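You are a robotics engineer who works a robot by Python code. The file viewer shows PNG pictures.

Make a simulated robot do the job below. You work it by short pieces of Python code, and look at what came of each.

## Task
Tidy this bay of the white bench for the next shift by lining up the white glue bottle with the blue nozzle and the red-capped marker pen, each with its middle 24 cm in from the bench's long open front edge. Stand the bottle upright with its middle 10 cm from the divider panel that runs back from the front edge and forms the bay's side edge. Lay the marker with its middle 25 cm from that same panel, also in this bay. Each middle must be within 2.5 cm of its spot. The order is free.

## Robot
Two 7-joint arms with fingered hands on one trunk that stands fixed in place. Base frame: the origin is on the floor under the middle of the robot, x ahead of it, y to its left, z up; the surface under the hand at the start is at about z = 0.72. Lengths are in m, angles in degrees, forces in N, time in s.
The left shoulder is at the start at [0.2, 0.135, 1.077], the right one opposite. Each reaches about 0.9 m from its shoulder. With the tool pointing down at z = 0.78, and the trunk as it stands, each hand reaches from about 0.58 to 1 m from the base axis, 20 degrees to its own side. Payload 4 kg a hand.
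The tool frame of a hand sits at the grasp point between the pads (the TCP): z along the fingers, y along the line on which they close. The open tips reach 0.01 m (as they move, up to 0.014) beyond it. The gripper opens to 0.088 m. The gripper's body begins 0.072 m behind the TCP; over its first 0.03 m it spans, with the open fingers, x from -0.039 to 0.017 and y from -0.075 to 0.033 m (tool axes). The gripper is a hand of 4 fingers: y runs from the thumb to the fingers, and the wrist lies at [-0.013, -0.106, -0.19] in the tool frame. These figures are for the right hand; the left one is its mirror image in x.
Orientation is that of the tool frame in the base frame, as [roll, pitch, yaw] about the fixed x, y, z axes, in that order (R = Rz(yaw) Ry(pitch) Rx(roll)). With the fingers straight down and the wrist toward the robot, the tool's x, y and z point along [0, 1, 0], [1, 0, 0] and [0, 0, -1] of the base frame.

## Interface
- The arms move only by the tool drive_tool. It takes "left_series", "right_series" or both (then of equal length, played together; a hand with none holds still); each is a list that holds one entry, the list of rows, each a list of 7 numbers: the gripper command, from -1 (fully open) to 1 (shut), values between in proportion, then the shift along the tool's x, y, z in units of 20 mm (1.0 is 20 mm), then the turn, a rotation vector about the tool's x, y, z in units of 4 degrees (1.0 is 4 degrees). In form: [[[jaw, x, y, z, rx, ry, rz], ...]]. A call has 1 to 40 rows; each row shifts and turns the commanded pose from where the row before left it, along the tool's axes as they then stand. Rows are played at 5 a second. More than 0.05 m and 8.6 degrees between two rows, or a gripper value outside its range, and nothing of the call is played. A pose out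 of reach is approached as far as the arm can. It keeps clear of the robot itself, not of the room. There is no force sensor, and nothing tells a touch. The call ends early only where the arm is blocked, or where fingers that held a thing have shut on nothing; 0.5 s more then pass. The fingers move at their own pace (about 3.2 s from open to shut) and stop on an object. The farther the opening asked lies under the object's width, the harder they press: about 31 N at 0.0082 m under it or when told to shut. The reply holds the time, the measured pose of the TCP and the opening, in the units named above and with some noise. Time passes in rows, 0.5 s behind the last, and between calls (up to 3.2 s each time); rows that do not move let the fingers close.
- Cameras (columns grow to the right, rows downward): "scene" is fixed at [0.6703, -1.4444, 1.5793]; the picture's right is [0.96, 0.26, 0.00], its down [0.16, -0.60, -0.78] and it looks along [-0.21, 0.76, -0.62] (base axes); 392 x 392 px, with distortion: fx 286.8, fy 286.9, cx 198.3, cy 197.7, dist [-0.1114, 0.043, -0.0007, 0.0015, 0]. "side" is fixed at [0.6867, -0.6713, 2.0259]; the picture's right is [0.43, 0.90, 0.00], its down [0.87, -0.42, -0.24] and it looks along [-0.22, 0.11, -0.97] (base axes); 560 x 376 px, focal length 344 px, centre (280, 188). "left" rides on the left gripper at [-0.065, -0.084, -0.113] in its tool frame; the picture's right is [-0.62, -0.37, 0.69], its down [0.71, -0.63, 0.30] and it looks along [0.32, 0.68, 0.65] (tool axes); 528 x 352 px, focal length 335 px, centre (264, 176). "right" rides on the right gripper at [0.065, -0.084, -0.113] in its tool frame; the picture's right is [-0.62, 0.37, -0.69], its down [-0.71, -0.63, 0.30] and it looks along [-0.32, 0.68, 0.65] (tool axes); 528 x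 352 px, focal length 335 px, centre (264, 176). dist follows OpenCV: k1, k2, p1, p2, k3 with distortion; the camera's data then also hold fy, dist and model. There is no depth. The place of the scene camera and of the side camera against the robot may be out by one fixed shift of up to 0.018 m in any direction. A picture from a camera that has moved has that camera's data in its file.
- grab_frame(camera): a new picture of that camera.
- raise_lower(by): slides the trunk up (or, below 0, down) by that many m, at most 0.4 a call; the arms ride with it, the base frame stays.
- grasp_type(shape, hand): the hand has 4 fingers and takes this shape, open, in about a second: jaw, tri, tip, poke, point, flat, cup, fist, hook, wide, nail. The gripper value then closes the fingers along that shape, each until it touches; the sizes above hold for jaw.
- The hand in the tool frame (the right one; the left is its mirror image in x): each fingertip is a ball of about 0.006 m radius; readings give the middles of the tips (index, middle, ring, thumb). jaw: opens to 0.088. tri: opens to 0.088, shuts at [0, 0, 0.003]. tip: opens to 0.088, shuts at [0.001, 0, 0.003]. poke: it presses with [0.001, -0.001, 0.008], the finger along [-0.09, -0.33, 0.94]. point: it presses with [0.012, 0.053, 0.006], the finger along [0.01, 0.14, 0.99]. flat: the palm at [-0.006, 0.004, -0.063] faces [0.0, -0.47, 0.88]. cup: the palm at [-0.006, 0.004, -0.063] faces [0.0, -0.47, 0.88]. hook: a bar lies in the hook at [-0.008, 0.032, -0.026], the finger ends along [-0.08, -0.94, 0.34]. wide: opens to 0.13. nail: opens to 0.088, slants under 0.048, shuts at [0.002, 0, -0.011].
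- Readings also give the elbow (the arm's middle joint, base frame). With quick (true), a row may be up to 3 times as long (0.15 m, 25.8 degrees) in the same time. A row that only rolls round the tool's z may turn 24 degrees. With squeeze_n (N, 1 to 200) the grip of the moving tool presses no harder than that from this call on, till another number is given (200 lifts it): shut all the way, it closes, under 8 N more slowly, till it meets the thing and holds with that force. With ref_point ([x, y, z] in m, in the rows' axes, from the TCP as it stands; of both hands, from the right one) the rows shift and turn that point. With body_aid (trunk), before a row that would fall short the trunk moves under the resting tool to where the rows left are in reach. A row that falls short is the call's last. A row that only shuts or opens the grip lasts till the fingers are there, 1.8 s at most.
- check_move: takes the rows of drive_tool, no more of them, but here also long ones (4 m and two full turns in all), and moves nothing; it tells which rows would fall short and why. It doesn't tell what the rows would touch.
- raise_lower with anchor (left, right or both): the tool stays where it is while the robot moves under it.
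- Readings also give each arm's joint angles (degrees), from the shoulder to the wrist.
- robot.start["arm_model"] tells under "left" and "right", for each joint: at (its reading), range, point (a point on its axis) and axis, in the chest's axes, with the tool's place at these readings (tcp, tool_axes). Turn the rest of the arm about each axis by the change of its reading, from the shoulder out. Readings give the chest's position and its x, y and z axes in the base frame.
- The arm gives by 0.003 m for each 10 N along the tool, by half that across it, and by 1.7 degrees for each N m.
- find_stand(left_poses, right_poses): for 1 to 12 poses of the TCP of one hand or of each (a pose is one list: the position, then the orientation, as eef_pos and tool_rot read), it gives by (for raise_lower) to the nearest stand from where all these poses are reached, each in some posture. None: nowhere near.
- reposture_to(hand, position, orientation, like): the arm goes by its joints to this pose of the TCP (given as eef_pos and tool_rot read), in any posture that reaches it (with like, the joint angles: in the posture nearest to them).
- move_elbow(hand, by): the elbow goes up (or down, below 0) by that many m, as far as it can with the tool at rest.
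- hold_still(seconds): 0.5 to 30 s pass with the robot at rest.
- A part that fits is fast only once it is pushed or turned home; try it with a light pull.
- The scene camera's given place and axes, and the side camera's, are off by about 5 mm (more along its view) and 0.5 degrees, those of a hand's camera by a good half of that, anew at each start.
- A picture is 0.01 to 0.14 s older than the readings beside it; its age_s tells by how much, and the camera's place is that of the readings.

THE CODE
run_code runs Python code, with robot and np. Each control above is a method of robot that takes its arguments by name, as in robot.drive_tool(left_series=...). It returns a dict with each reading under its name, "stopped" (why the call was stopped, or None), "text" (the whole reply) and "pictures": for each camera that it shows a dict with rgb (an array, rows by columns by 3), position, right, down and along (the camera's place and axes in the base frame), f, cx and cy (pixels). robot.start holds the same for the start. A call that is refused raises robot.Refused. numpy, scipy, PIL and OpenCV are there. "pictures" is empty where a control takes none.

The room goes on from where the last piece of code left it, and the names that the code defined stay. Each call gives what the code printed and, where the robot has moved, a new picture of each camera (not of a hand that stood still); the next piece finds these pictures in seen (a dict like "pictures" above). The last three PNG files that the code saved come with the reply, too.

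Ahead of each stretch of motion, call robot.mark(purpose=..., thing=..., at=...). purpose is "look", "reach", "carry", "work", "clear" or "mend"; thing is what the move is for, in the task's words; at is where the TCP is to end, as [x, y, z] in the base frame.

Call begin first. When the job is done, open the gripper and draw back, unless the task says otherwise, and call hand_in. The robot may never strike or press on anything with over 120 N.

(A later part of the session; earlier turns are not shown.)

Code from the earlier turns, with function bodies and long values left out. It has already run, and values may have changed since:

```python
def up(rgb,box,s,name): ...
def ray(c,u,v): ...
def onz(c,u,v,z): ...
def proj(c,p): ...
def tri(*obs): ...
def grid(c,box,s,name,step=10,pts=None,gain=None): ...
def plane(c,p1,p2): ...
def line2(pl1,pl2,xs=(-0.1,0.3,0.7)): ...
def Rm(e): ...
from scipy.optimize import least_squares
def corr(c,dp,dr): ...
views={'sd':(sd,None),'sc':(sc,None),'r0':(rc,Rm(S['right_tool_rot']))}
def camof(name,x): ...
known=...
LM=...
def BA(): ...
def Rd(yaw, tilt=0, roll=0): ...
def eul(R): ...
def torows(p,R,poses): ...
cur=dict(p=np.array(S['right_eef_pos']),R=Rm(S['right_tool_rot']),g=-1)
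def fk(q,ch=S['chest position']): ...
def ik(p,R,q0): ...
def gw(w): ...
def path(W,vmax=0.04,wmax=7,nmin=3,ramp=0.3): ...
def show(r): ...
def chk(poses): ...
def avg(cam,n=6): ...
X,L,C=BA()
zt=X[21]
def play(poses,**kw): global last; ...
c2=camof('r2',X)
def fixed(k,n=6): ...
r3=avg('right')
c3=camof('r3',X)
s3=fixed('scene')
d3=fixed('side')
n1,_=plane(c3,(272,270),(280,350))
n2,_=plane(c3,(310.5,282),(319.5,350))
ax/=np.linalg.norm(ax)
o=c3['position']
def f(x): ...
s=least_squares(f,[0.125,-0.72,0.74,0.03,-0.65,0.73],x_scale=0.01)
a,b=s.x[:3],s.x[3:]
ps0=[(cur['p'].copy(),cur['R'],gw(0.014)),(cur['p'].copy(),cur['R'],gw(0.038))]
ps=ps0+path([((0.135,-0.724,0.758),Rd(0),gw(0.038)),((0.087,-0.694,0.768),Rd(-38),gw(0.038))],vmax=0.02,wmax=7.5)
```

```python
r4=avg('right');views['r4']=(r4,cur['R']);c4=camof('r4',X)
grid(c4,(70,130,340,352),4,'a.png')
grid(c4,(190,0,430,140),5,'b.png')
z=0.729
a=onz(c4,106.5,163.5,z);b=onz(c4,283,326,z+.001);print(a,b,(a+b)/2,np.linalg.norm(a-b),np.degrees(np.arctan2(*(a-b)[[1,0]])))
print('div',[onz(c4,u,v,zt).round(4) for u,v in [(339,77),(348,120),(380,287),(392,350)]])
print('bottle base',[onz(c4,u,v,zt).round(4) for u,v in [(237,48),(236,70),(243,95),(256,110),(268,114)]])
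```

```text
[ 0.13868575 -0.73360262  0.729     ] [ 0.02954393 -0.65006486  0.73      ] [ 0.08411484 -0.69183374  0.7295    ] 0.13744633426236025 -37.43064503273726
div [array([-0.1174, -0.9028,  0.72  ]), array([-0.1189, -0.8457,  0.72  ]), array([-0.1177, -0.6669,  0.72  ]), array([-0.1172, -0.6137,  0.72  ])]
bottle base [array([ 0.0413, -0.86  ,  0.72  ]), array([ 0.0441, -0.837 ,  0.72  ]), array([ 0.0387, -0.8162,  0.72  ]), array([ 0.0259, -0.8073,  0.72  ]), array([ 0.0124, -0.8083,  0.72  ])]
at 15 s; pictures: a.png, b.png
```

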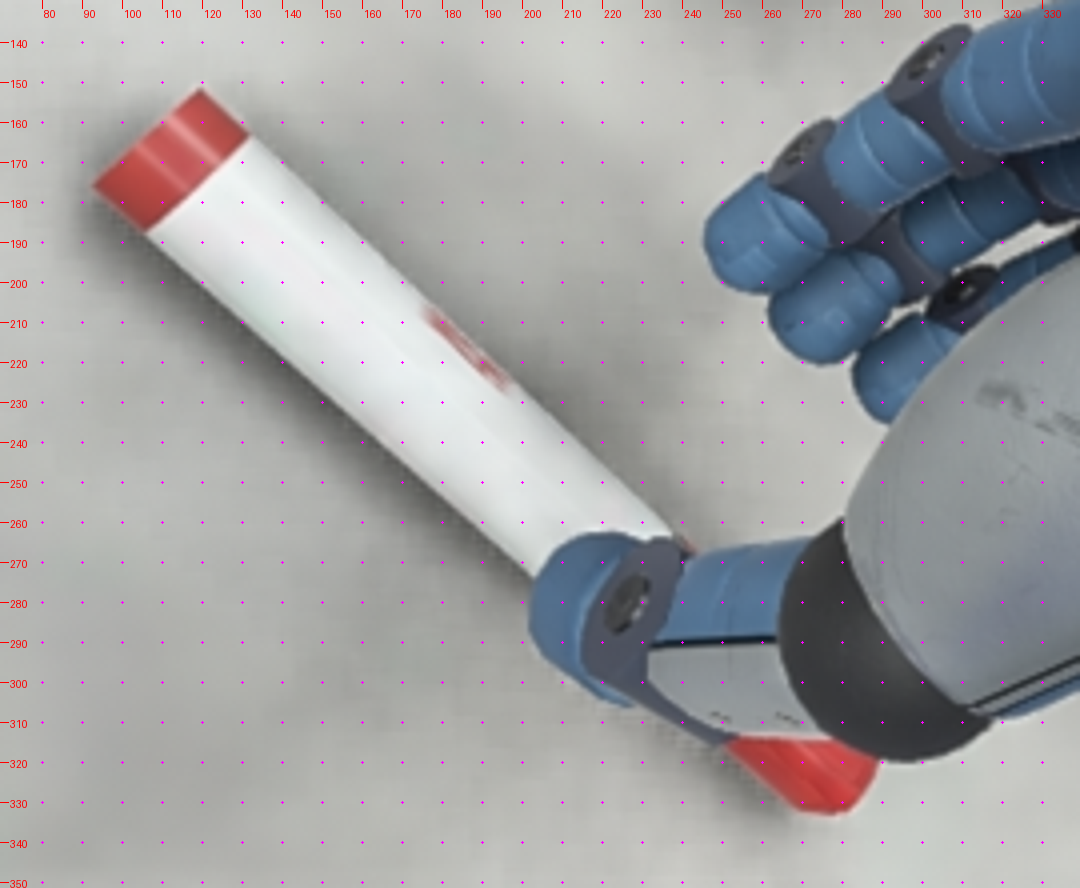

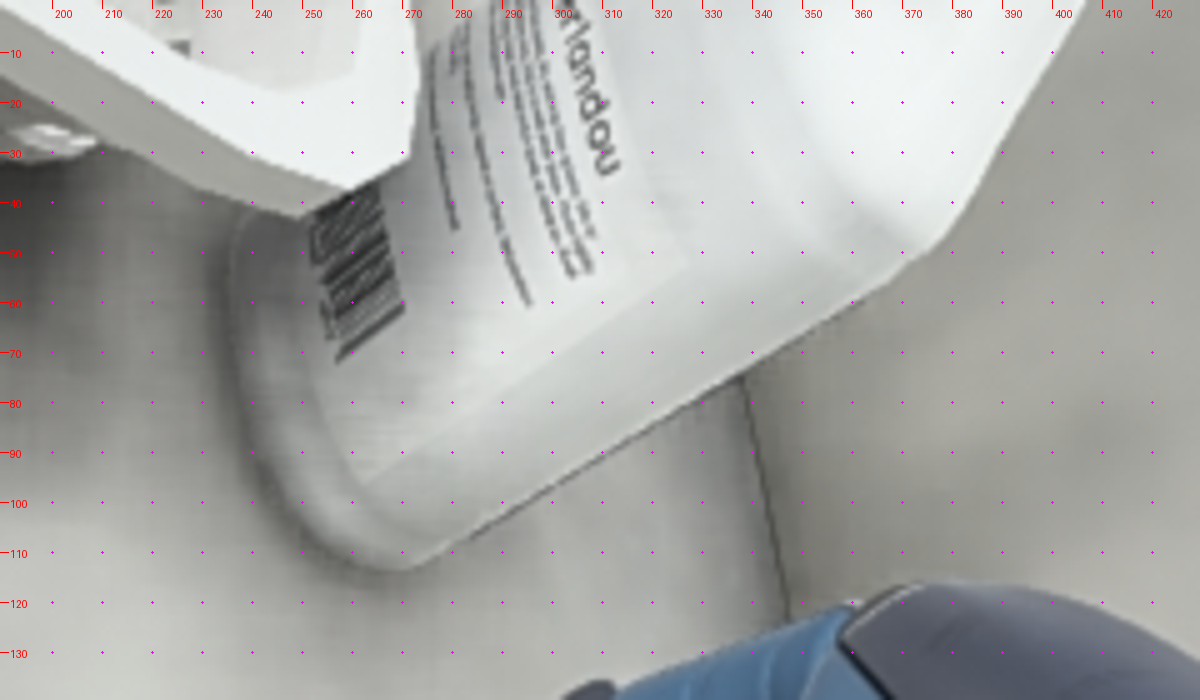

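```python
d4=fixed('side');s4=fixed('scene')
grid(c2,(230,0,480,130),4,'a.png')
grid(camof('r1',X),(300,0,480,140),5,'b.png')
grid(d4,(190,125,230,165),20,'c.png',step=5)
```

```text
at 15 s; pictures: a.png, b.png, c.png
```

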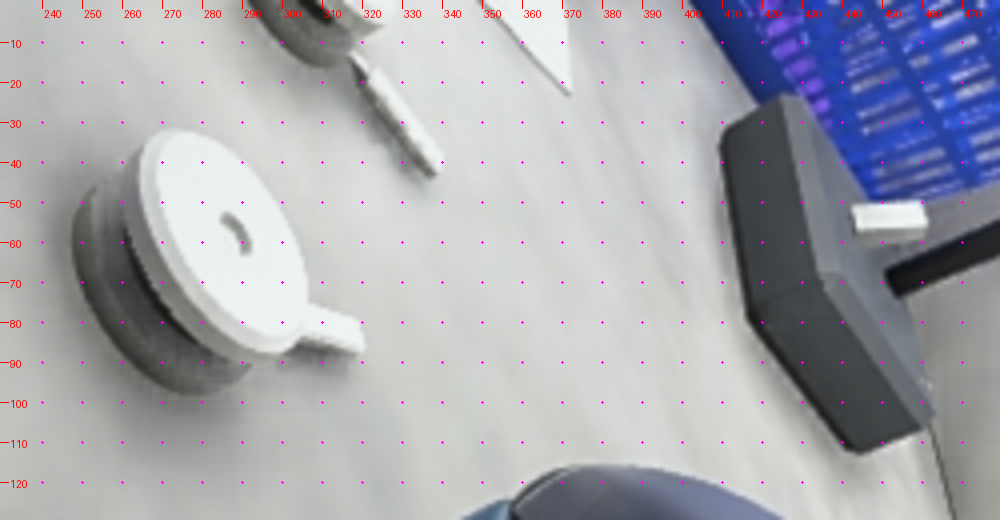

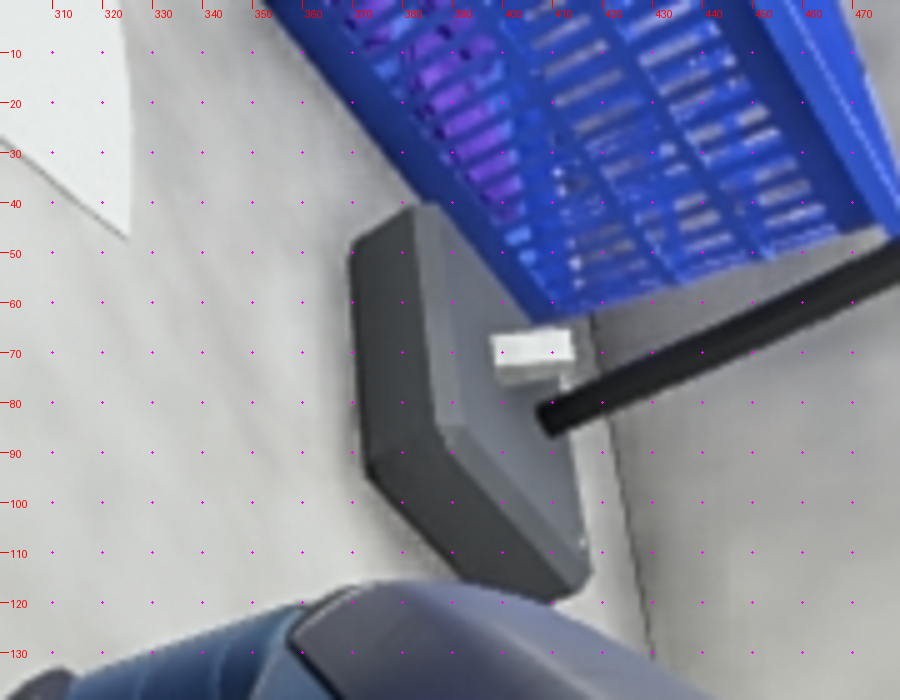

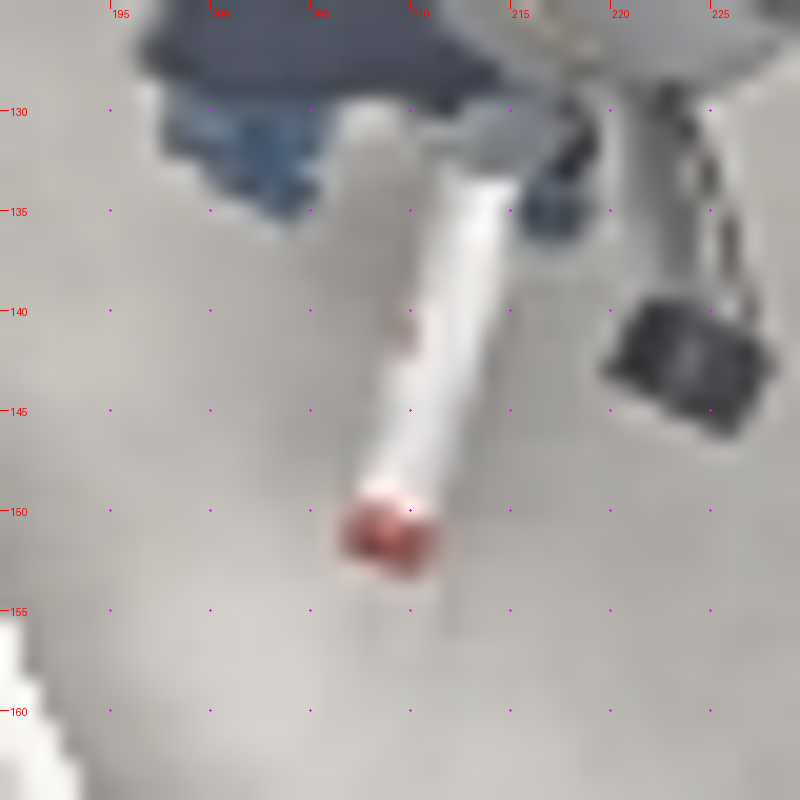

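```python
LM['w1'][1]['r2']=(287,59);LM['w1t'][1]['r2']=(319.5,84.5);LM['p4'][1]['r2']=(372.3,22.5)
LM['w2t']=(None,{'r1':(283.5,73),'r2':(338.5,41.5),'sd':(251,173.3)})
LM['mtail2']=(None,{'r4':(106.5,163.5),'sd':(208.7,152.8)})
LM['lampc']=(0,{'r1':(373,94),'r2':(416.5,79)})
LINES={'div':(0,{'sd':[(233,81.5),(180,103.5),(127,126)],'r4':[(338,75),(347.3,122),(380,287),(392,350)],'sc':[(57,235.5),(76,214)]}),
'edge':(1,{'sd':[(241,79),(256.5,111),(378,351)],'r0':[(155,173),(0,337)],'r1':[(177,0),(112.5,150),(40,322)],'r2':[(174,90),(110,259)],'sc':[(95,188),(189,205)]})}
def BA(verbose=True):
    names=list(LM)
    x0=np.concatenate([np.zeros(21),[0.72]]+[tri(*[(views[v][0],*uv) for v,uv in LM[n][1].items()])[0] for n in names]+[[-.11,-.484]])
    sig=np.array([.009]*3+[.004,.004,.007]+[.006]*3+[.005]*3+[.006]*3+[.0025]*3+[.004]*3)
    def f(x,pr=False):
        C={v:camof(v,x) for v in views}
        r=list(x[:21]/sig)+[(x[21]-.72)/.006]
        for v,p,uv,s in known: r+=list((proj(C[v],p)-uv)/s)
        for i,n in enumerate(names):
            p=x[22+3*i:25+3*i];h,o=LM[n]
            if h is not None: r.append((p[2]-x[21]-h)/.001)
            for v,uv in o.items(): r+=list((proj(C[v],p)-uv)/(0.7 if v[0]=='s' else 1.5))
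        for n,(ax,o) in LINES.items():
            for v,l in o.items():
                for uv in l:
                    q=onz(C[v],*uv,x[21]);r.append((q[ax]-x[-2+ax])/(.003 if v[0]=='s' else .002))
                    if pr: print(n,v,q.round(4))
        return np.array(r)
    s=least_squares(f,x0,loss='soft_l1',x_scale=0.01);x=s.x
    print('cost',s.cost,'z',x[21].round(4),'div,edge',x[-2:].round(4),'cam',x[:21].round(4))
    L={n:x[22+3*i:25+3*i] for i,n in enumerate(names)}
    C={v:camof(v,x) for v in views}
    if verbose:
        f(x,True)
        for n in L: print(n,L[n].round(4),{v:(proj(C[v],L[n])-uv).round(1).tolist() for v,uv in LM[n][1].items()})
    return x,L,C
ft=[np.array(last['right_eef_pos'])+Rm(last['right_tool_rot'])@np.array(t) for t in last['right_fingertips']]
known.append(('sd',ft[3],(217,135),1.0))
X,L,C=BA();zt=X[21];c4=C['r4']
z=zt+0.009
a=onz(c4,106.5,163.5,z);b=onz(c4,281,324,z+.001);print(a,b,(a+b)/2,np.linalg.norm(a-b),np.degrees(np.arctan2(*(a-b)[[1,0]])))
print([proj(c4,p).round(1) for p in ft])
```

```text
cost 9.641069679796681 z 0.7198 div,edge [-0.114  -0.4835] cam [ 0.0028 -0.0055 -0.0047 -0.0013 -0.     -0.0005 -0.0007  0.0022  0.003
  0.0033 -0.0014 -0.0011 -0.0056  0.0003 -0.0009  0.0016 -0.0064 -0.0006
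 -0.0003  0.0008  0.0008]
div sd [-0.1133 -0.5156  0.7198]
div sd [-0.115  -0.7558  0.7198]
div sd [-0.1146 -0.9887  0.7198]
div r4 [-0.1139 -0.9021  0.7198]
div r4 [-0.1141 -0.8394  0.7198]
div r4 [-0.115  -0.6637  0.7198]
div r4 [-0.1143 -0.6106  0.7198]
div sc [-0.1126 -0.8222  0.7198]
div sc [-0.1116 -0.6813  0.7198]
edge sd [-0.1094 -0.4803  0.7198]
edge sd [ 0.0539 -0.4829  0.7198]
edge sd [ 1.0685 -0.4825  0.7198]
edge r0 [ 0.5711 -0.4834  0.7198]
edge r0 [ 0.3544 -0.4833  0.7198]
edge r1 [ 0.2724 -0.4843  0.7198]
edge r1 [ 0.1117 -0.4837  0.7198]
edge r1 [ 0.0126 -0.484   0.7198]
edge r2 [ 0.1142 -0.4836  0.7198]
edge r2 [ 0.0291 -0.4839  0.7198]
edge sc [-0.1317 -0.4824  0.7198]
edge sc [ 0.3668 -0.4848  0.7198]
p1 [ 0.3904 -0.535   0.7208] {'sd': [0.3, -0.2], 'r0': [0.2, 0.4], 'sc': [0.3, 0.2]}
p2 [ 0.5459 -0.5119  0.7207] {'sd': [-0.1, -0.1], 'r0': [0.1, -0.2]}
p3 [ 0.5658 -0.6667  0.7207] {'sd': [-0.1, -0.1], 'r0': [0.2, -0.3]}
p4 [ 0.4108 -0.6894  0.7207] {'sd': [0.1, -0.2], 'sc': [0.4, -0.0], 'r1': [0.2, 0.4], 'r2': [0.1, 0.0]}
corner [ 1.0683 -0.4821  0.7197] {'sd': [0.1, -0.1], 'r0': [0.8, -0.1]}
pt1 [ 0.6051 -0.6271  0.7222] {'sd': [-0.0, -0.0], 'r0': [-0.0, -0.1]}
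pt2 [ 0.7115 -0.5793  0.7228] {'sd': [-0.1, 0.0], 'r0': [-0.1, -0.2]}
divtop [-0.1115 -0.5127  1.0215] {'sd': [0.0, 0.0], 'sc': [-0.0, -0.0]}
divbot [-0.113  -0.5148  0.7196] {'sd': [-0.5, 0.0], 'sc': [0.3, -0.6]}
mcap [ 0.0312 -0.6007  0.7295] {'sd': [0.3, 0.2], 'sc': [0.2, -0.0], 'r1': [0.2, 0.4]}
mmid [ 0.047  -0.5581  0.7297] {'sd': [0.3, 0.1], 'sc': [-0.1, 0.0], 'r1': [0.1, 0.1]}
mtail [ 0.0776 -0.475   0.7281] {'sd': [0.2, 0.0], 'sc': [-0.8, 0.2], 'r1': [0.0, -0.2]}
nozzle [ 0.0297 -0.8344  0.8963] {'sd': [-0.3, -0.3], 'sc': [0.5, 0.2]}
cap [ 0.0268 -0.8341  0.8632] {'sd': [-0.1, -0.1], 'sc': [0.1, 0.0]}
w1 [ 0.1784 -0.5392  0.737 ] {'sd': [0.2, 0.1], 'sc': [-0.0, 0.4], 'r1': [-1.0, 0.8], 'r2': [0.9, -0.5]}
w2 [ 0.2987 -0.5587  0.7381] {'sd': [0.2, 0.0], 'sc': [-0.2, 0.1], 'r1': [0.1, -0.0]}
w1t [ 0.2055 -0.5871  0.7246] {'sd': [-0.3, 0.1], 'sc': [-0.3, 0.3], 'r1': [-0.6, 0.6], 'r2': [0.3, -1.1]}
w2t [ 0.2902 -0.6143  0.7225] {'r1': [-0.1, 0.7], 'r2': [0.2, -0.4], 'sd': [0.2, 0.1]}
mtail2 [ 0.1404 -0.7317  0.7262] {'r4': [0.0, -0.0], 'sd': [0.0, 0.1]}
lampc [ 0.4185 -0.817   0.7198] {'r1': [-0.0, 0.1], 'r2': [0.1, -0.1]}
[ 0.14131808 -0.73058058  0.72876982] [ 0.03393465 -0.64830225  0.72976982] [ 0.08762637 -0.68944142  0.72926982] 0.13528460690919888 -37.45971960175908
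[array([261.4, 194. ]), array([278.3, 211.1]), array([298.5, 227.2]), array([226.4, 281.2])]
at 15 s; pictures: none, as the robot has not moved
```

```python
G=(0.091,-0.692,0.7325)
robot.mark(purpose='mend',thing='red-capped marker pen',at=list(G))
ps=path([(G,Rd(-37.5),gw(0.030))],vmax=0.015)
ps+=[(ps[-1][0],ps[-1][1],gw(0.0128))]
r=play(ps,squeeze_n=8)
```

```text
stopped None t 17.2
  right_eef_pos [0.0908, -0.691, 0.7339]
  right_tool_rot [-179.8, 0.1, -37.8]
  right_width 0.0147
  right_fingertips [[0.0054, 0.0116, 0.0035], [-0.0089, 0.0105, 0.003], [-0.0225, 0.009, 0.0003], [0.001, -0.0149, 0.0014]]
  right_joint angles [68.2, 70.8, -38.8, 100.6, 146.2, 14.3, -92.3]
  right_elbow [0.3068, -0.4702, 1.1711]
  chest position [0.2017, -0.0016, 1.0768]
  err [-0.0002  0.001   0.0014] 0.37
at 17 s; pictures: scene, right, side
```

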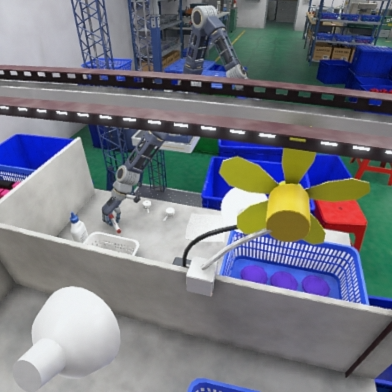

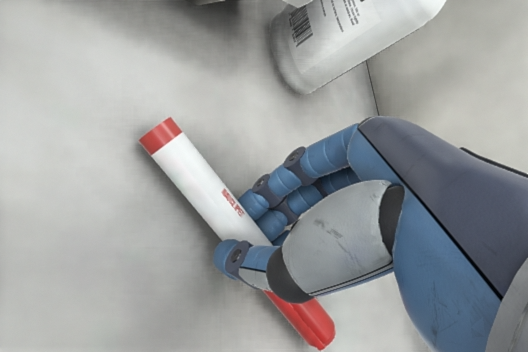

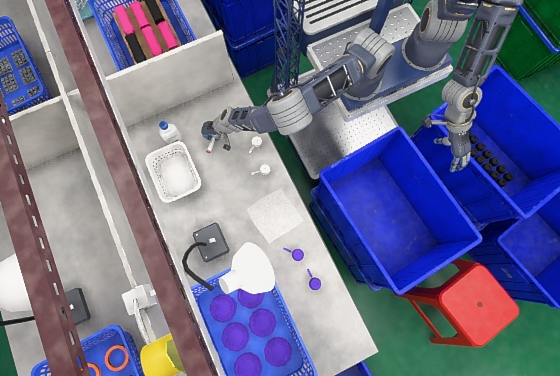

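```python
r5=avg('right');views['r5']=(r5,cur['R']);c5=camof('r5',X)
T=(0.140,-0.7245,0.7328);g=cur['g']
ps=path([((0.093,-0.6935,0.744),Rd(-36),g),((0.116,-0.709,0.749),Rd(-16),g),((0.138,-0.7235,0.743),Rd(3),g),(T,Rd(4),g)],vmax=0.012,wmax=7)
print(len(ps))
robot.mark(purpose='carry',thing='red-capped marker pen',at=list(T))
r=play(ps)
```

```text
11
stopped None t 19.9
  right_eef_pos [0.1388, -0.7252, 0.7334]
  right_tool_rot [-179.7, -0.4, 4.1]
  right_width 0.0123
  right_fingertips [[0.0049, 0.0112, 0.0041], [-0.0101, 0.0098, 0.0024], [-0.0229, 0.0077, 0.001], [0.0, -0.0147, 0.0016]]
  right_joint angles [71.6, 73.1, -40.3, 94.8, 128.2, 39.1, -109.6]
  right_elbow [0.2892, -0.4773, 1.1581]
  chest position [0.2011, -0.0013, 1.0771]
  err [-0.0012 -0.0007  0.0006] 0.51
at 20 s; pictures: scene, right, side
```

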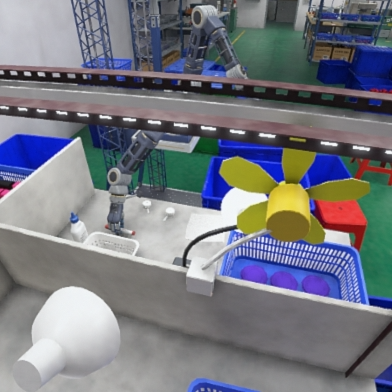

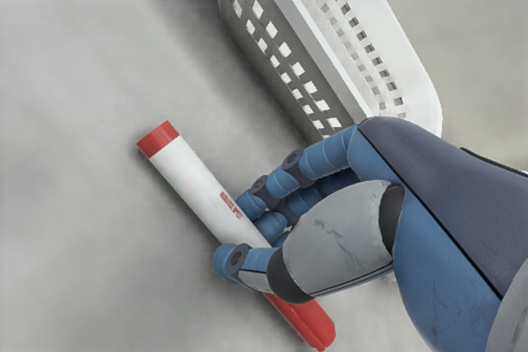

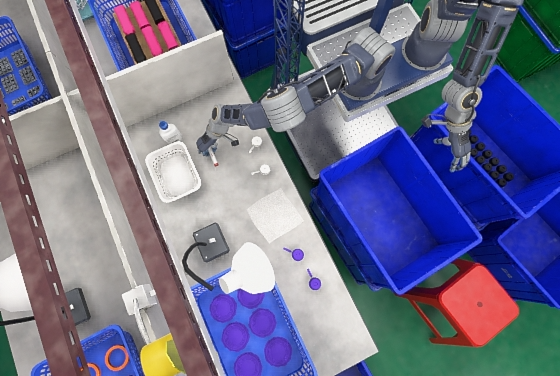

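```python
r6=avg('right');views['r6']=(r6,cur['R']);c6=camof('r6',X)
z=0.729
a=onz(c6,151.5,132,z);b=onz(c6,328,341,z+.001);print(a,b,(a+b)/2,np.linalg.norm(a-b),np.degrees(np.arctan2(*(a-b)[[1,0]])))
print('bottle base',[onz(c4,u,v,zt+.002).round(4) for u,v in [(237,46),(236,70),(243,95),(256,110),(268,113.5)]])
print('barcode',tri((c4,256.5,72),(c5,296.5,48)),tri((c4,270.5,61.5),(c5,314,33)))
def bot(cx,cy,ang,zs,a=0.034,b=0.020,n=24,e=2.4):
    t=np.linspace(0,2*np.pi,n,endpoint=False);x=b*np.sign(np.cos(t))*abs(np.cos(t))**(2/e);y=a*np.sign(np.sin(t))*abs(np.sin(t))**(2/e)
    c,s=np.cos(np.radians(ang)),np.sin(np.radians(ang))
    return [(cx+c*i-s*j,cy+s*i+c*j,z) for z in zs for i,j in zip(x,y)]
pts=bot(0.0285,-0.834,0,[0.722,0.82])+bot(0.0285,-0.834,0,[0.853,0.87],.015,.015,12,2)
grid(c4,(190,0,430,140),4,'a.png',pts=pts)
grid(C['sd'],(148,112,196,152),20,'b.png',step=5,gain=(120,255),pts=pts)
grid(C['sc'],(58,205,106,250),20,'c.png',step=5,gain=(120,255),pts=pts)
```

```text
[ 0.20336839 -0.722839    0.729     ] [ 0.06646418 -0.71945529  0.73      ] [ 0.13491629 -0.72114715  0.7295    ] 0.13694967760782656 -1.4158279952709059
bottle base [array([ 0.0454, -0.8568,  0.7218]), array([ 0.0484, -0.832 ,  0.7218]), array([ 0.043 , -0.8113,  0.7218]), array([ 0.0304, -0.8026,  0.7218]), array([ 0.0169, -0.8041,  0.7218])]
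barcode (array([ 0.0392, -0.8254,  0.7352]), [0.0007, 0.0007]) (array([ 0.0441, -0.8211,  0.7543]), [0.0002, 0.0002])
at 20 s; pictures: a.png, b.png, c.png
```

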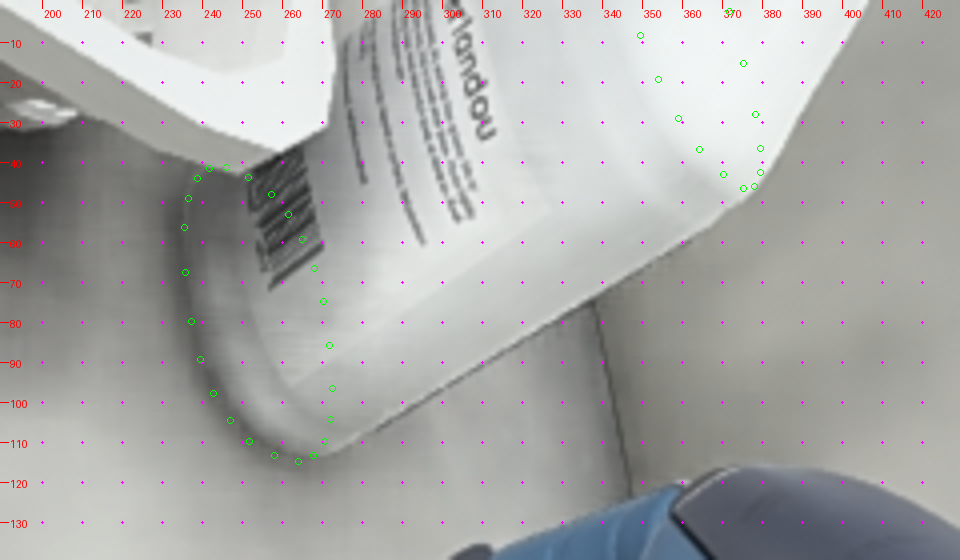

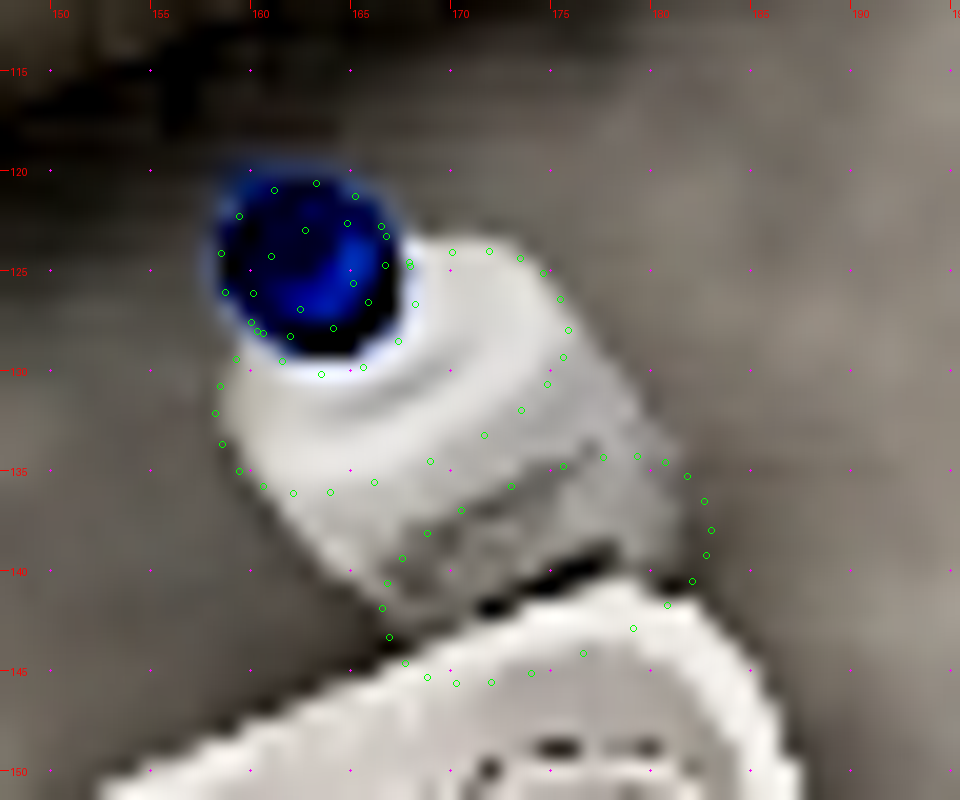

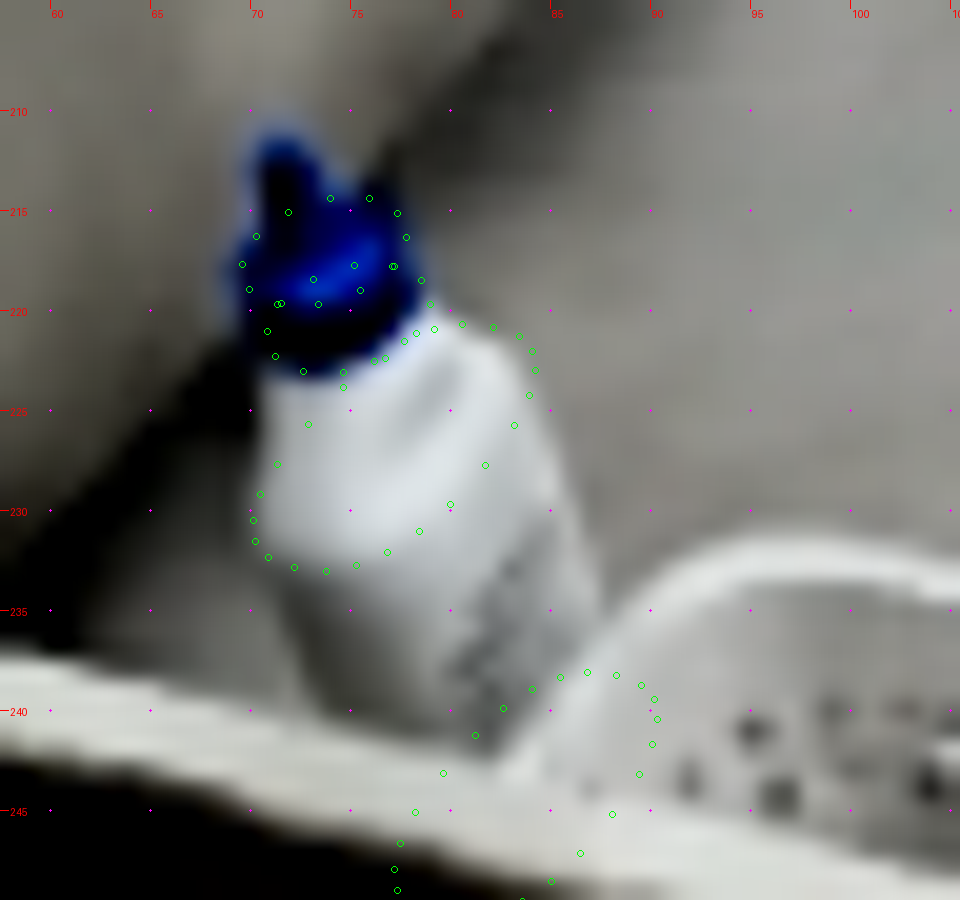

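```python
RB=Rd(-89,50);GB=np.array([0.028,-0.832,0.804]);PB=GB-RB[:,2]*0.075
ps0=[(cur['p'].copy(),cur['R'],gw(0.032))]
g0=cur['g'];cur['g']=gw(0.032)
ps1=path([((0.139,-0.724,0.765),Rd(3,1),gw(0.038)),((0.095,-0.735,0.83),Rd(-42,24),gw(0.052)),(PB,RB,gw(0.064))],vmax=0.03,wmax=8.2,ramp=0.22)
print(len(ps1))
chk(ps0+ps1+[(GB,RB,0),(GB+[0,0,.02],RB,0),(np.array([-0.014,-0.722,0.804]),RB,0),(np.array([-0.014,-0.722,0.804])-RB[:,2]*.1,RB,0)])
for p,R,g in ps1[::2]:
    w=(1-g)*.022+.006
    print(p.round(3),[(p+R@t).round(3).tolist() for t in ([0.005,w,0.003],[-.023,w,0],[0,-w,0])])
```

```text
18
every row is in reach
right fingertips at the last pose, as now bent (base frame): [[-0.027, -0.651, 0.869], [-0.026, -0.64, 0.858], [-0.024, -0.63, 0.849], [-0.001, -0.646, 0.866]]
[ 0.14  -0.724  0.739] [[0.146, -0.746, 0.736], [0.119, -0.748, 0.738], [0.138, -0.702, 0.739]]
[ 0.139 -0.724  0.768] [[0.145, -0.749, 0.765], [0.117, -0.75, 0.767], [0.138, -0.699, 0.768]]
[ 0.131 -0.726  0.795] [[0.13, -0.753, 0.794], [0.103, -0.748, 0.792], [0.136, -0.699, 0.794]]
[ 0.115 -0.729  0.815] [[0.108, -0.758, 0.814], [0.083, -0.746, 0.81], [0.128, -0.703, 0.814]]
[ 0.098 -0.734  0.828] [[0.082, -0.762, 0.828], [0.061, -0.745, 0.82], [0.118, -0.71, 0.828]]
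[ 0.081 -0.741  0.838] [[0.058, -0.766, 0.839], [0.042, -0.745, 0.828], [0.108, -0.721, 0.837]]
[ 0.062 -0.752  0.846] [[0.032, -0.771, 0.848], [0.022, -0.749, 0.834], [0.094, -0.738, 0.844]]
[ 0.041 -0.765  0.851] [[0.006, -0.777, 0.854], [0.002, -0.755, 0.836], [0.078, -0.759, 0.85]]
[ 0.029 -0.773  0.852] [[-0.009, -0.78, 0.854], [-0.009, -0.76, 0.835], [0.067, -0.772, 0.852]]
at 20 s; pictures: scene, side
```

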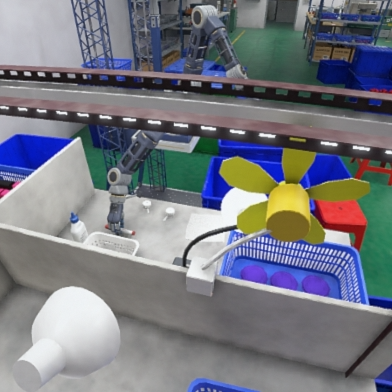

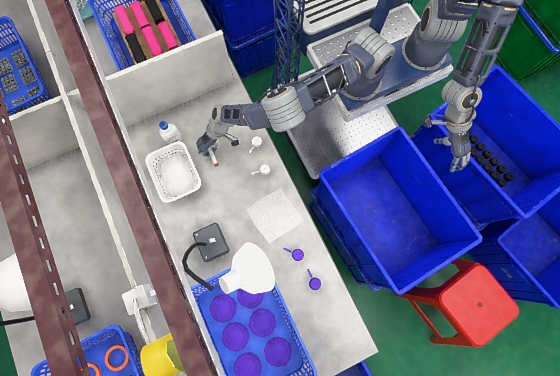

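```python
robot.mark(purpose='clear',thing='red-capped marker pen',at=cur['p'].tolist())
r=play(ps0)
robot.mark(purpose='reach',thing='white glue bottle with the blue nozzle',at=GB.tolist())
r=play(ps1)
```

```text
stopped None t 21.1
  right_eef_pos [0.1392, -0.7254, 0.7326]
  right_tool_rot [-179.7, -0.4, 4.1]
  right_width 0.0316
  right_fingertips [[0.0051, 0.0216, 0.0042], [-0.0093, 0.0215, 0.0028], [-0.0228, 0.0229, 0.0003], [0.0, -0.0225, 0.0012]]
  right_joint angles [71.6, 73.2, -40.2, 94.8, 128.3, 39.1, -109.6]
  right_elbow [0.2874, -0.476, 1.1564]
  chest position [0.2011, -0.0013, 1.0771]
  err [-0.0008 -0.0009 -0.0002] 0.51
stopped None t 25.1
  right_eef_pos [0.0281, -0.7733, 0.851]
  right_tool_rot [-180.0, -50.1, -88.8]
  right_width 0.0642
  right_fingertips [[0.0052, 0.0379, 0.0039], [-0.0088, 0.0377, 0.0032], [-0.0225, 0.0377, 0.0], [-0.0001, -0.038, 0.0036]]
  right_joint angles [57.9, 80.9, -61.8, 98.8, 163.6, 17.3, -25.7]
  right_elbow [0.36, -0.4573, 1.1134]
  chest position [0.2018, -0.0012, 1.0759]
  err [ 0.0011  0.0013 -0.0012] 0.22
at 25 s; pictures: scene, right, side
```

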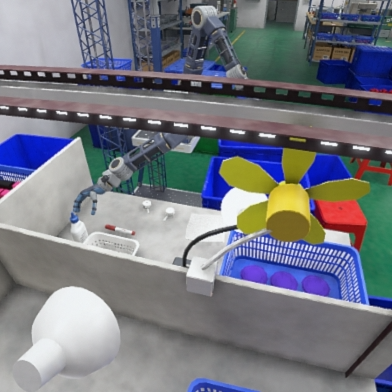

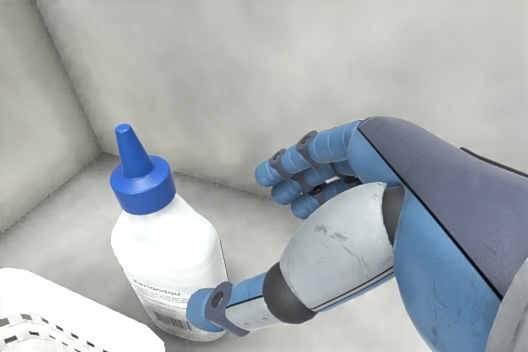

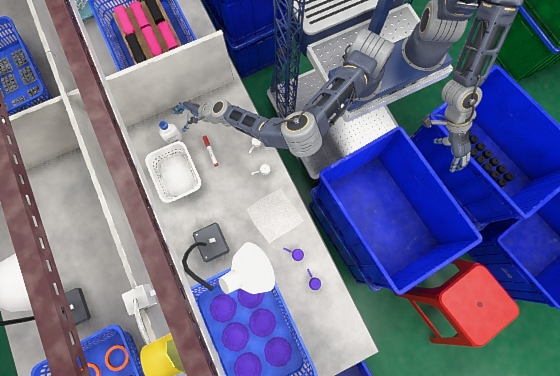

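```python
r7=avg('right');views['r7']=(r7,cur['R']);c7=camof('r7',X)
d7=fixed('side');s7=fixed('scene')
print('nozzle',tri((c7,123,127),(d7,160.5,122),(s7,71.5,211.7)))
print('cap',tri((c7,143.5,186),(d7,163.2,125),(s7,73.7,218.3)))
print('rim',tri((c7,164,343),(c4,272,30),(d7,182,141.5)),[onz(c7,u,v,0.78).round(3) for u,v in[(22,268),(145,323),(164,343)]])
print('div',[onz(c7,u,v,zt).round(3) for u,v in [(103,152),(200,179),(265,196)]])
grid(c7,(70,110,330,352),4,'a.png',pts=pts+[(0.0285,-0.834,0.896)])
grid(d7,(150,95,240,180),10,'b.png')
```

```text
nozzle (array([ 0.0299, -0.8347,  0.8969]), [0.0002, 0.0016, 0.0015])
cap (array([ 0.0285, -0.8346,  0.8634]), [0.0025, 0.0012, 0.0016])
rim (array([ 0.0756, -0.8081,  0.7866]), [0.006, 0.0012, 0.0051]) [array([ 0.066, -0.939,  0.78 ]), array([ 0.065, -0.834,  0.78 ]), array([ 0.071, -0.817,  0.78 ])]
div [array([-0.111, -1.058,  0.72 ]), array([-0.111, -0.914,  0.72 ]), array([-0.113, -0.833,  0.72 ])]
at 25 s; pictures: a.png, b.png
```

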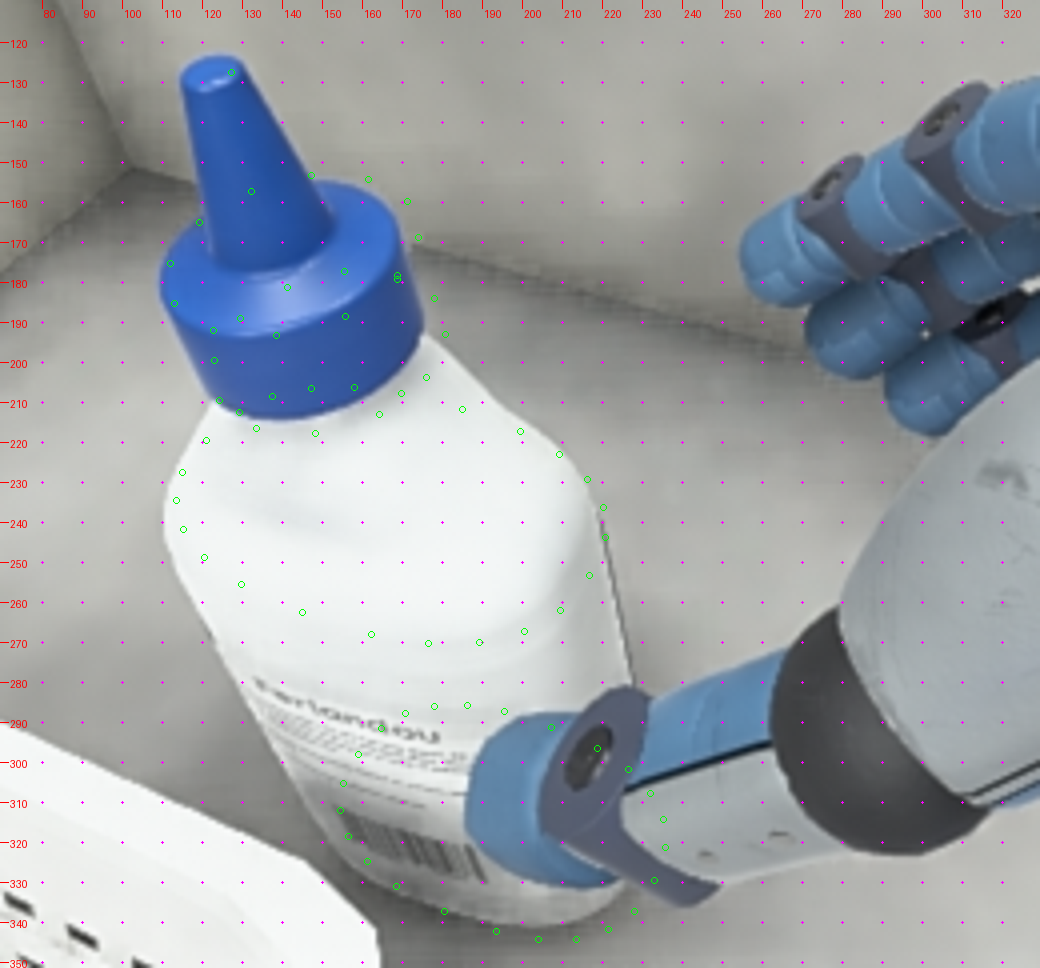

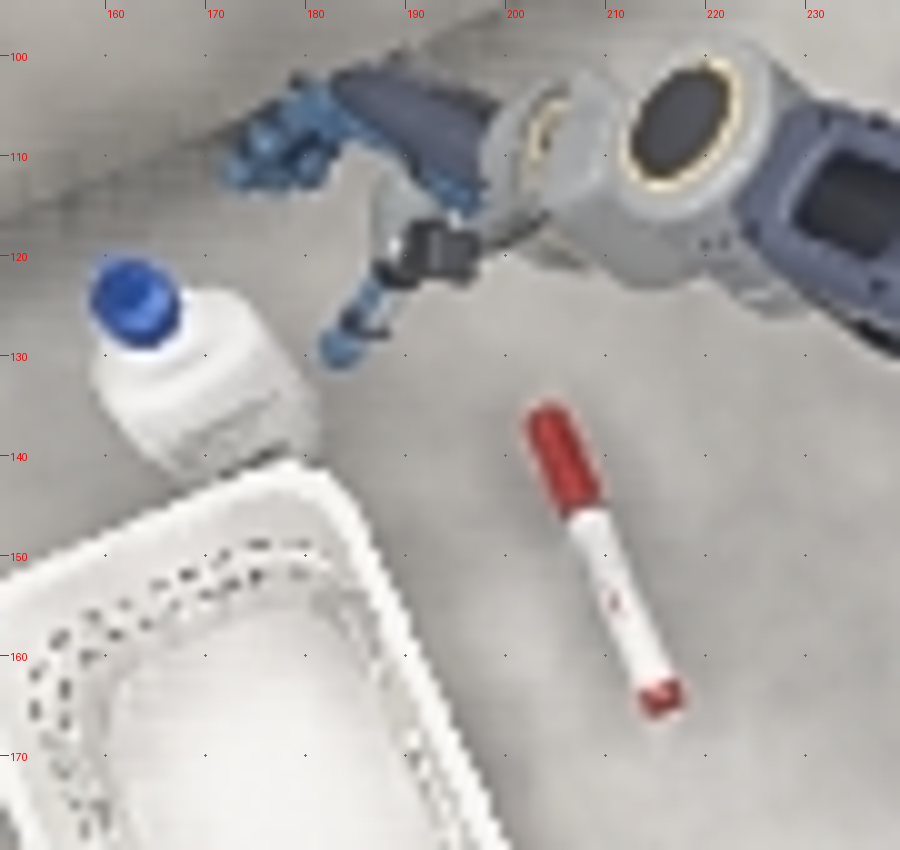

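```python
GB=np.array([0.029,-0.8335,0.8065])
robot.mark(purpose='reach',thing='white glue bottle with the blue nozzle',at=GB.tolist())
ps=path([(GB,RB,gw(0.058))],vmax=0.02)
ps+=[(ps[-1][0],ps[-1][1],gw(0.034))]
r=play(ps,squeeze_n=18)
```

```text
stopped None t 27.9
  right_eef_pos [0.0305, -0.8315, 0.8052]
  right_tool_rot [-180.0, -50.1, -88.8]
  right_width 0.035
  right_fingertips [[0.0053, 0.0227, 0.0023], [-0.0097, 0.0241, 0.0027], [-0.0232, 0.0247, -0.0007], [0.0005, -0.0243, 0.0032]]
  right_joint angles [63.0, 89.8, -62.4, 80.3, 147.1, 8.6, -3.2]
  right_elbow [0.3366, -0.4704, 1.0619]
  chest position [0.2, -0.0007, 1.0781]
  err [ 0.0015  0.002  -0.0013] 0.22
at 28 s; pictures: scene, right, side
```

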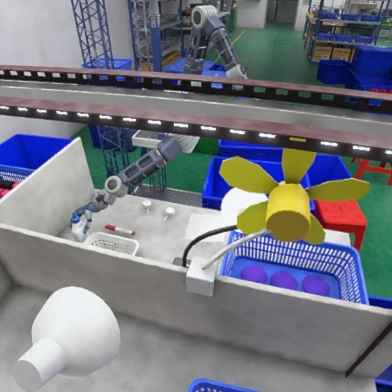

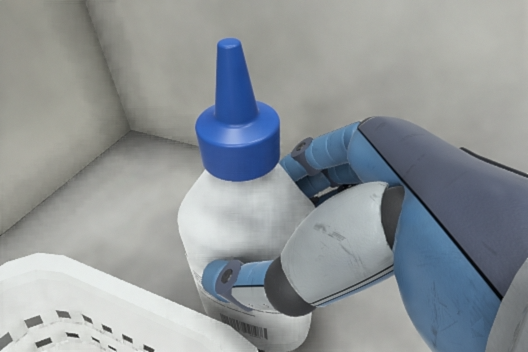

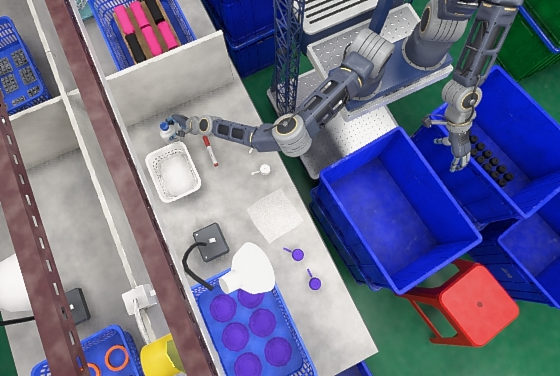

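```python
r8=avg('right');views['r8']=(r8,cur['R']);c8=camof('r8',X)
d8=fixed('side');s8=fixed('scene')
print('nozzle',tri((c7,123,127),(c8,229,42)),'cap',tri((c7,143.5,186),(c8,239,142)))
print('barcode',tri((c4,270.5,61.5),(c5,314,33),(c7,187,322.5),(c8,266.5,329)))
grid(c8,(150,20,380,352),3,'a.png',pts=bot(0.030,-0.835,0,[0.722,0.82],0.034,0.018)+[(0.0299,-0.8347,0.8969)])
grid(s8,(55,190,125,250),14,'b.png',pts=[(0.0299,-0.8347,0.8969)])
grid(d8,(145,100,215,160),14,'c.png',pts=[(0.0299,-0.8347,0.8969)])
```

```text
nozzle (array([ 0.0238, -0.842 ,  0.8914]), [0.0002, 0.0002]) cap (array([ 0.0249, -0.8417,  0.8533]), [0.0011, 0.0011])
barcode (array([ 0.048 , -0.8199,  0.7558]), [0.002, 0.0022, 0.0013, 0.0036])
at 28 s; pictures: a.png, b.png, c.png
```

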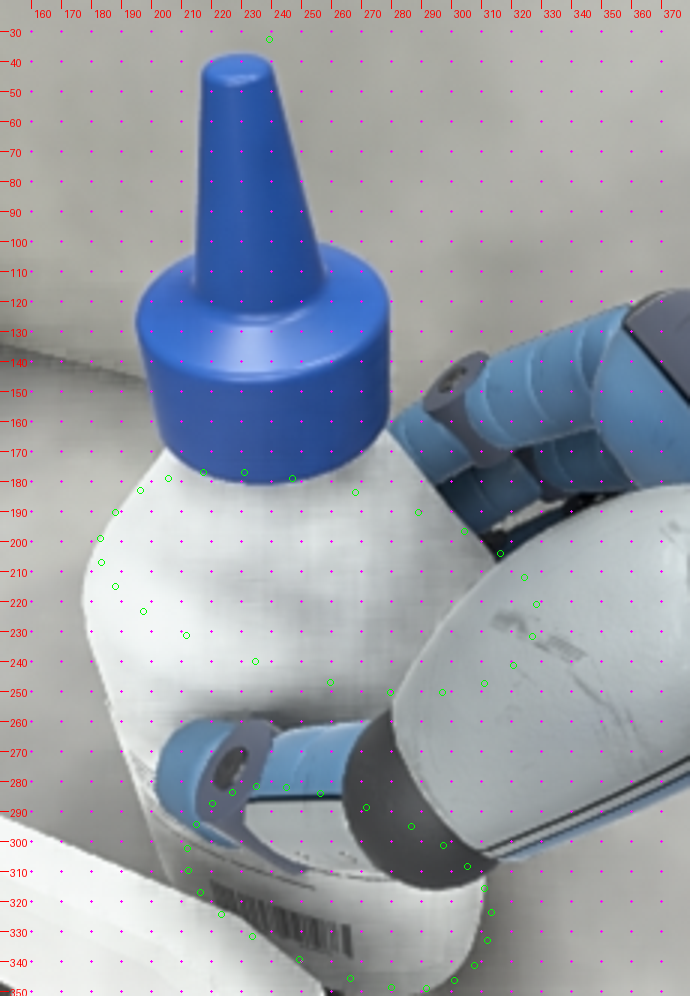

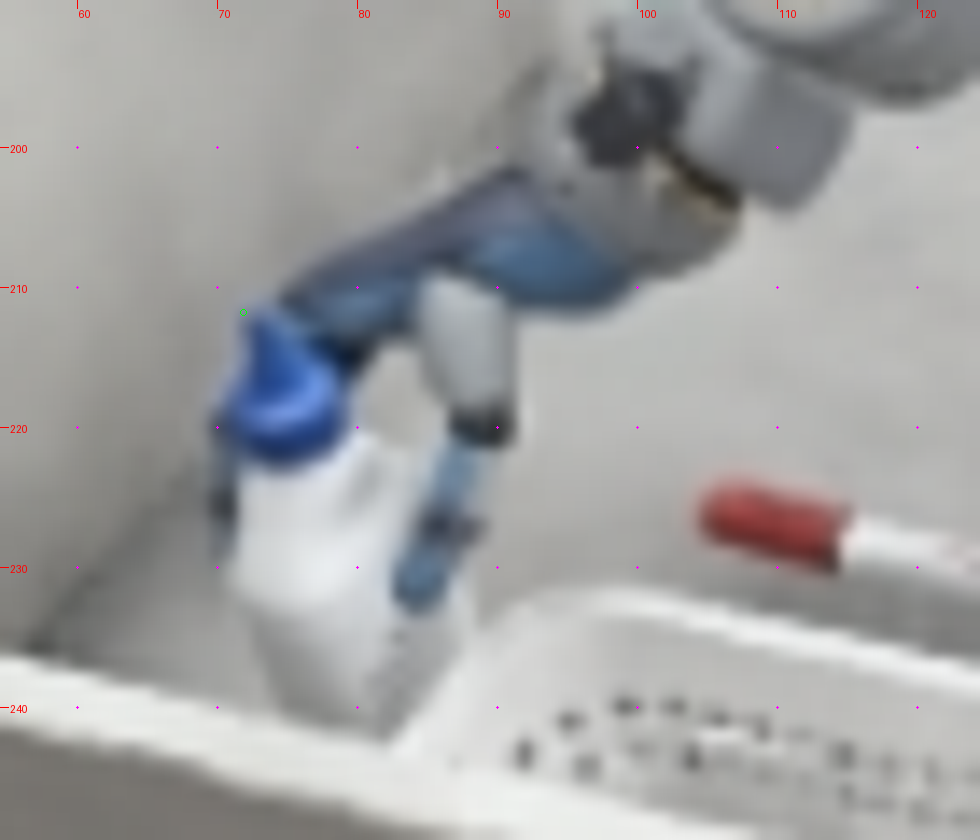

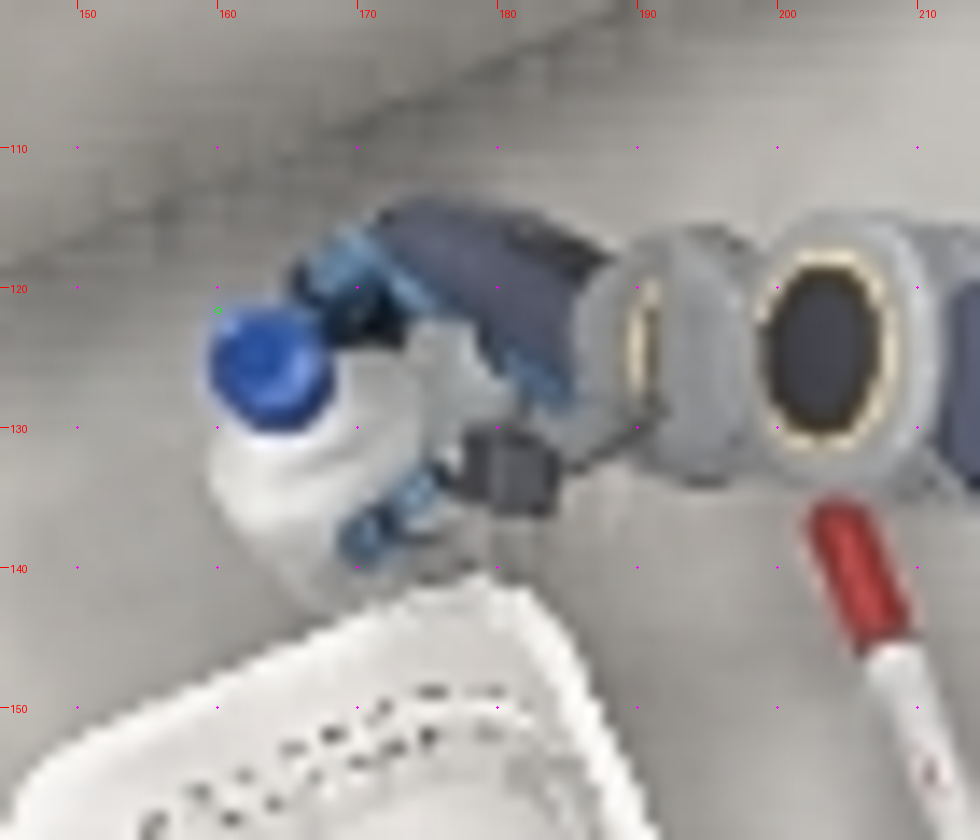

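```python
r=play([(cur['p'].copy(),cur['R'],gw(0.0305))])
```

```text
stopped None t 28.5
  right_eef_pos [0.0306, -0.8315, 0.8052]
  right_tool_rot [-180.0, -50.1, -88.8]
  right_width 0.0345
  right_fingertips [[0.0053, 0.0227, 0.0023], [-0.0097, 0.0241, 0.0027], [-0.0232, 0.0247, -0.0007], [0.0005, -0.0243, 0.0032]]
  right_joint angles [63.0, 89.8, -62.4, 80.3, 147.0, 8.6, -3.2]
  right_elbow [0.3366, -0.4704, 1.0619]
  chest position [0.2001, -0.0007, 1.0781]
  err [ 0.0016  0.002  -0.0013] 0.22
at 29 s; pictures: scene, side
```

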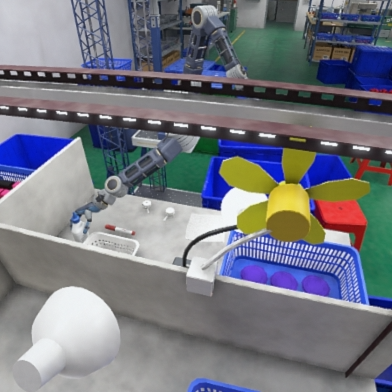

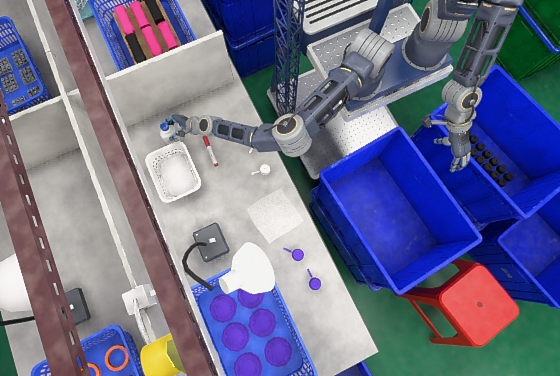

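```python
TB=np.array([-0.014,-0.7205,0.8052]);g=cur['g']
ps=path([(GB+[-0.002,0.003,0.016],RB,g),((0.006,-0.777,0.831),RB,g),(TB+[0.001,-0.003,0.015],RB,g),(TB,RB,g)],vmax=0.017,ramp=0.35)
print(len(ps));chk(ps)
robot.mark(purpose='carry',thing='white glue bottle with the blue nozzle',at=TB.tolist())
r=play(ps)
```

```text
16
every row is in reach
right fingertips at the last pose, as now bent (base frame): [[-0.037, -0.726, 0.806], [-0.039, -0.717, 0.796], [-0.039, -0.705, 0.787], [0.01, -0.721, 0.803]]
stopped None t 32.0
  right_eef_pos [-0.0158, -0.7187, 0.806]
  right_tool_rot [180.0, -50.2, -89.1]
  right_width 0.0345
  right_fingertips [[0.0053, 0.0227, 0.0023], [-0.0097, 0.0237, 0.0029], [-0.0239, 0.023, -0.0009], [-0.0001, -0.0257, 0.0017]]
  right_joint angles [54.7, 100.5, -73.1, 105.7, 157.6, 33.0, -0.8]
  right_elbow [0.3773, -0.4445, 1.0003]
  chest position [0.2008, 0.0005, 1.0754]
  err [-0.0018  0.0018  0.0008] 0.22
at 32 s; pictures: scene, right, side
```

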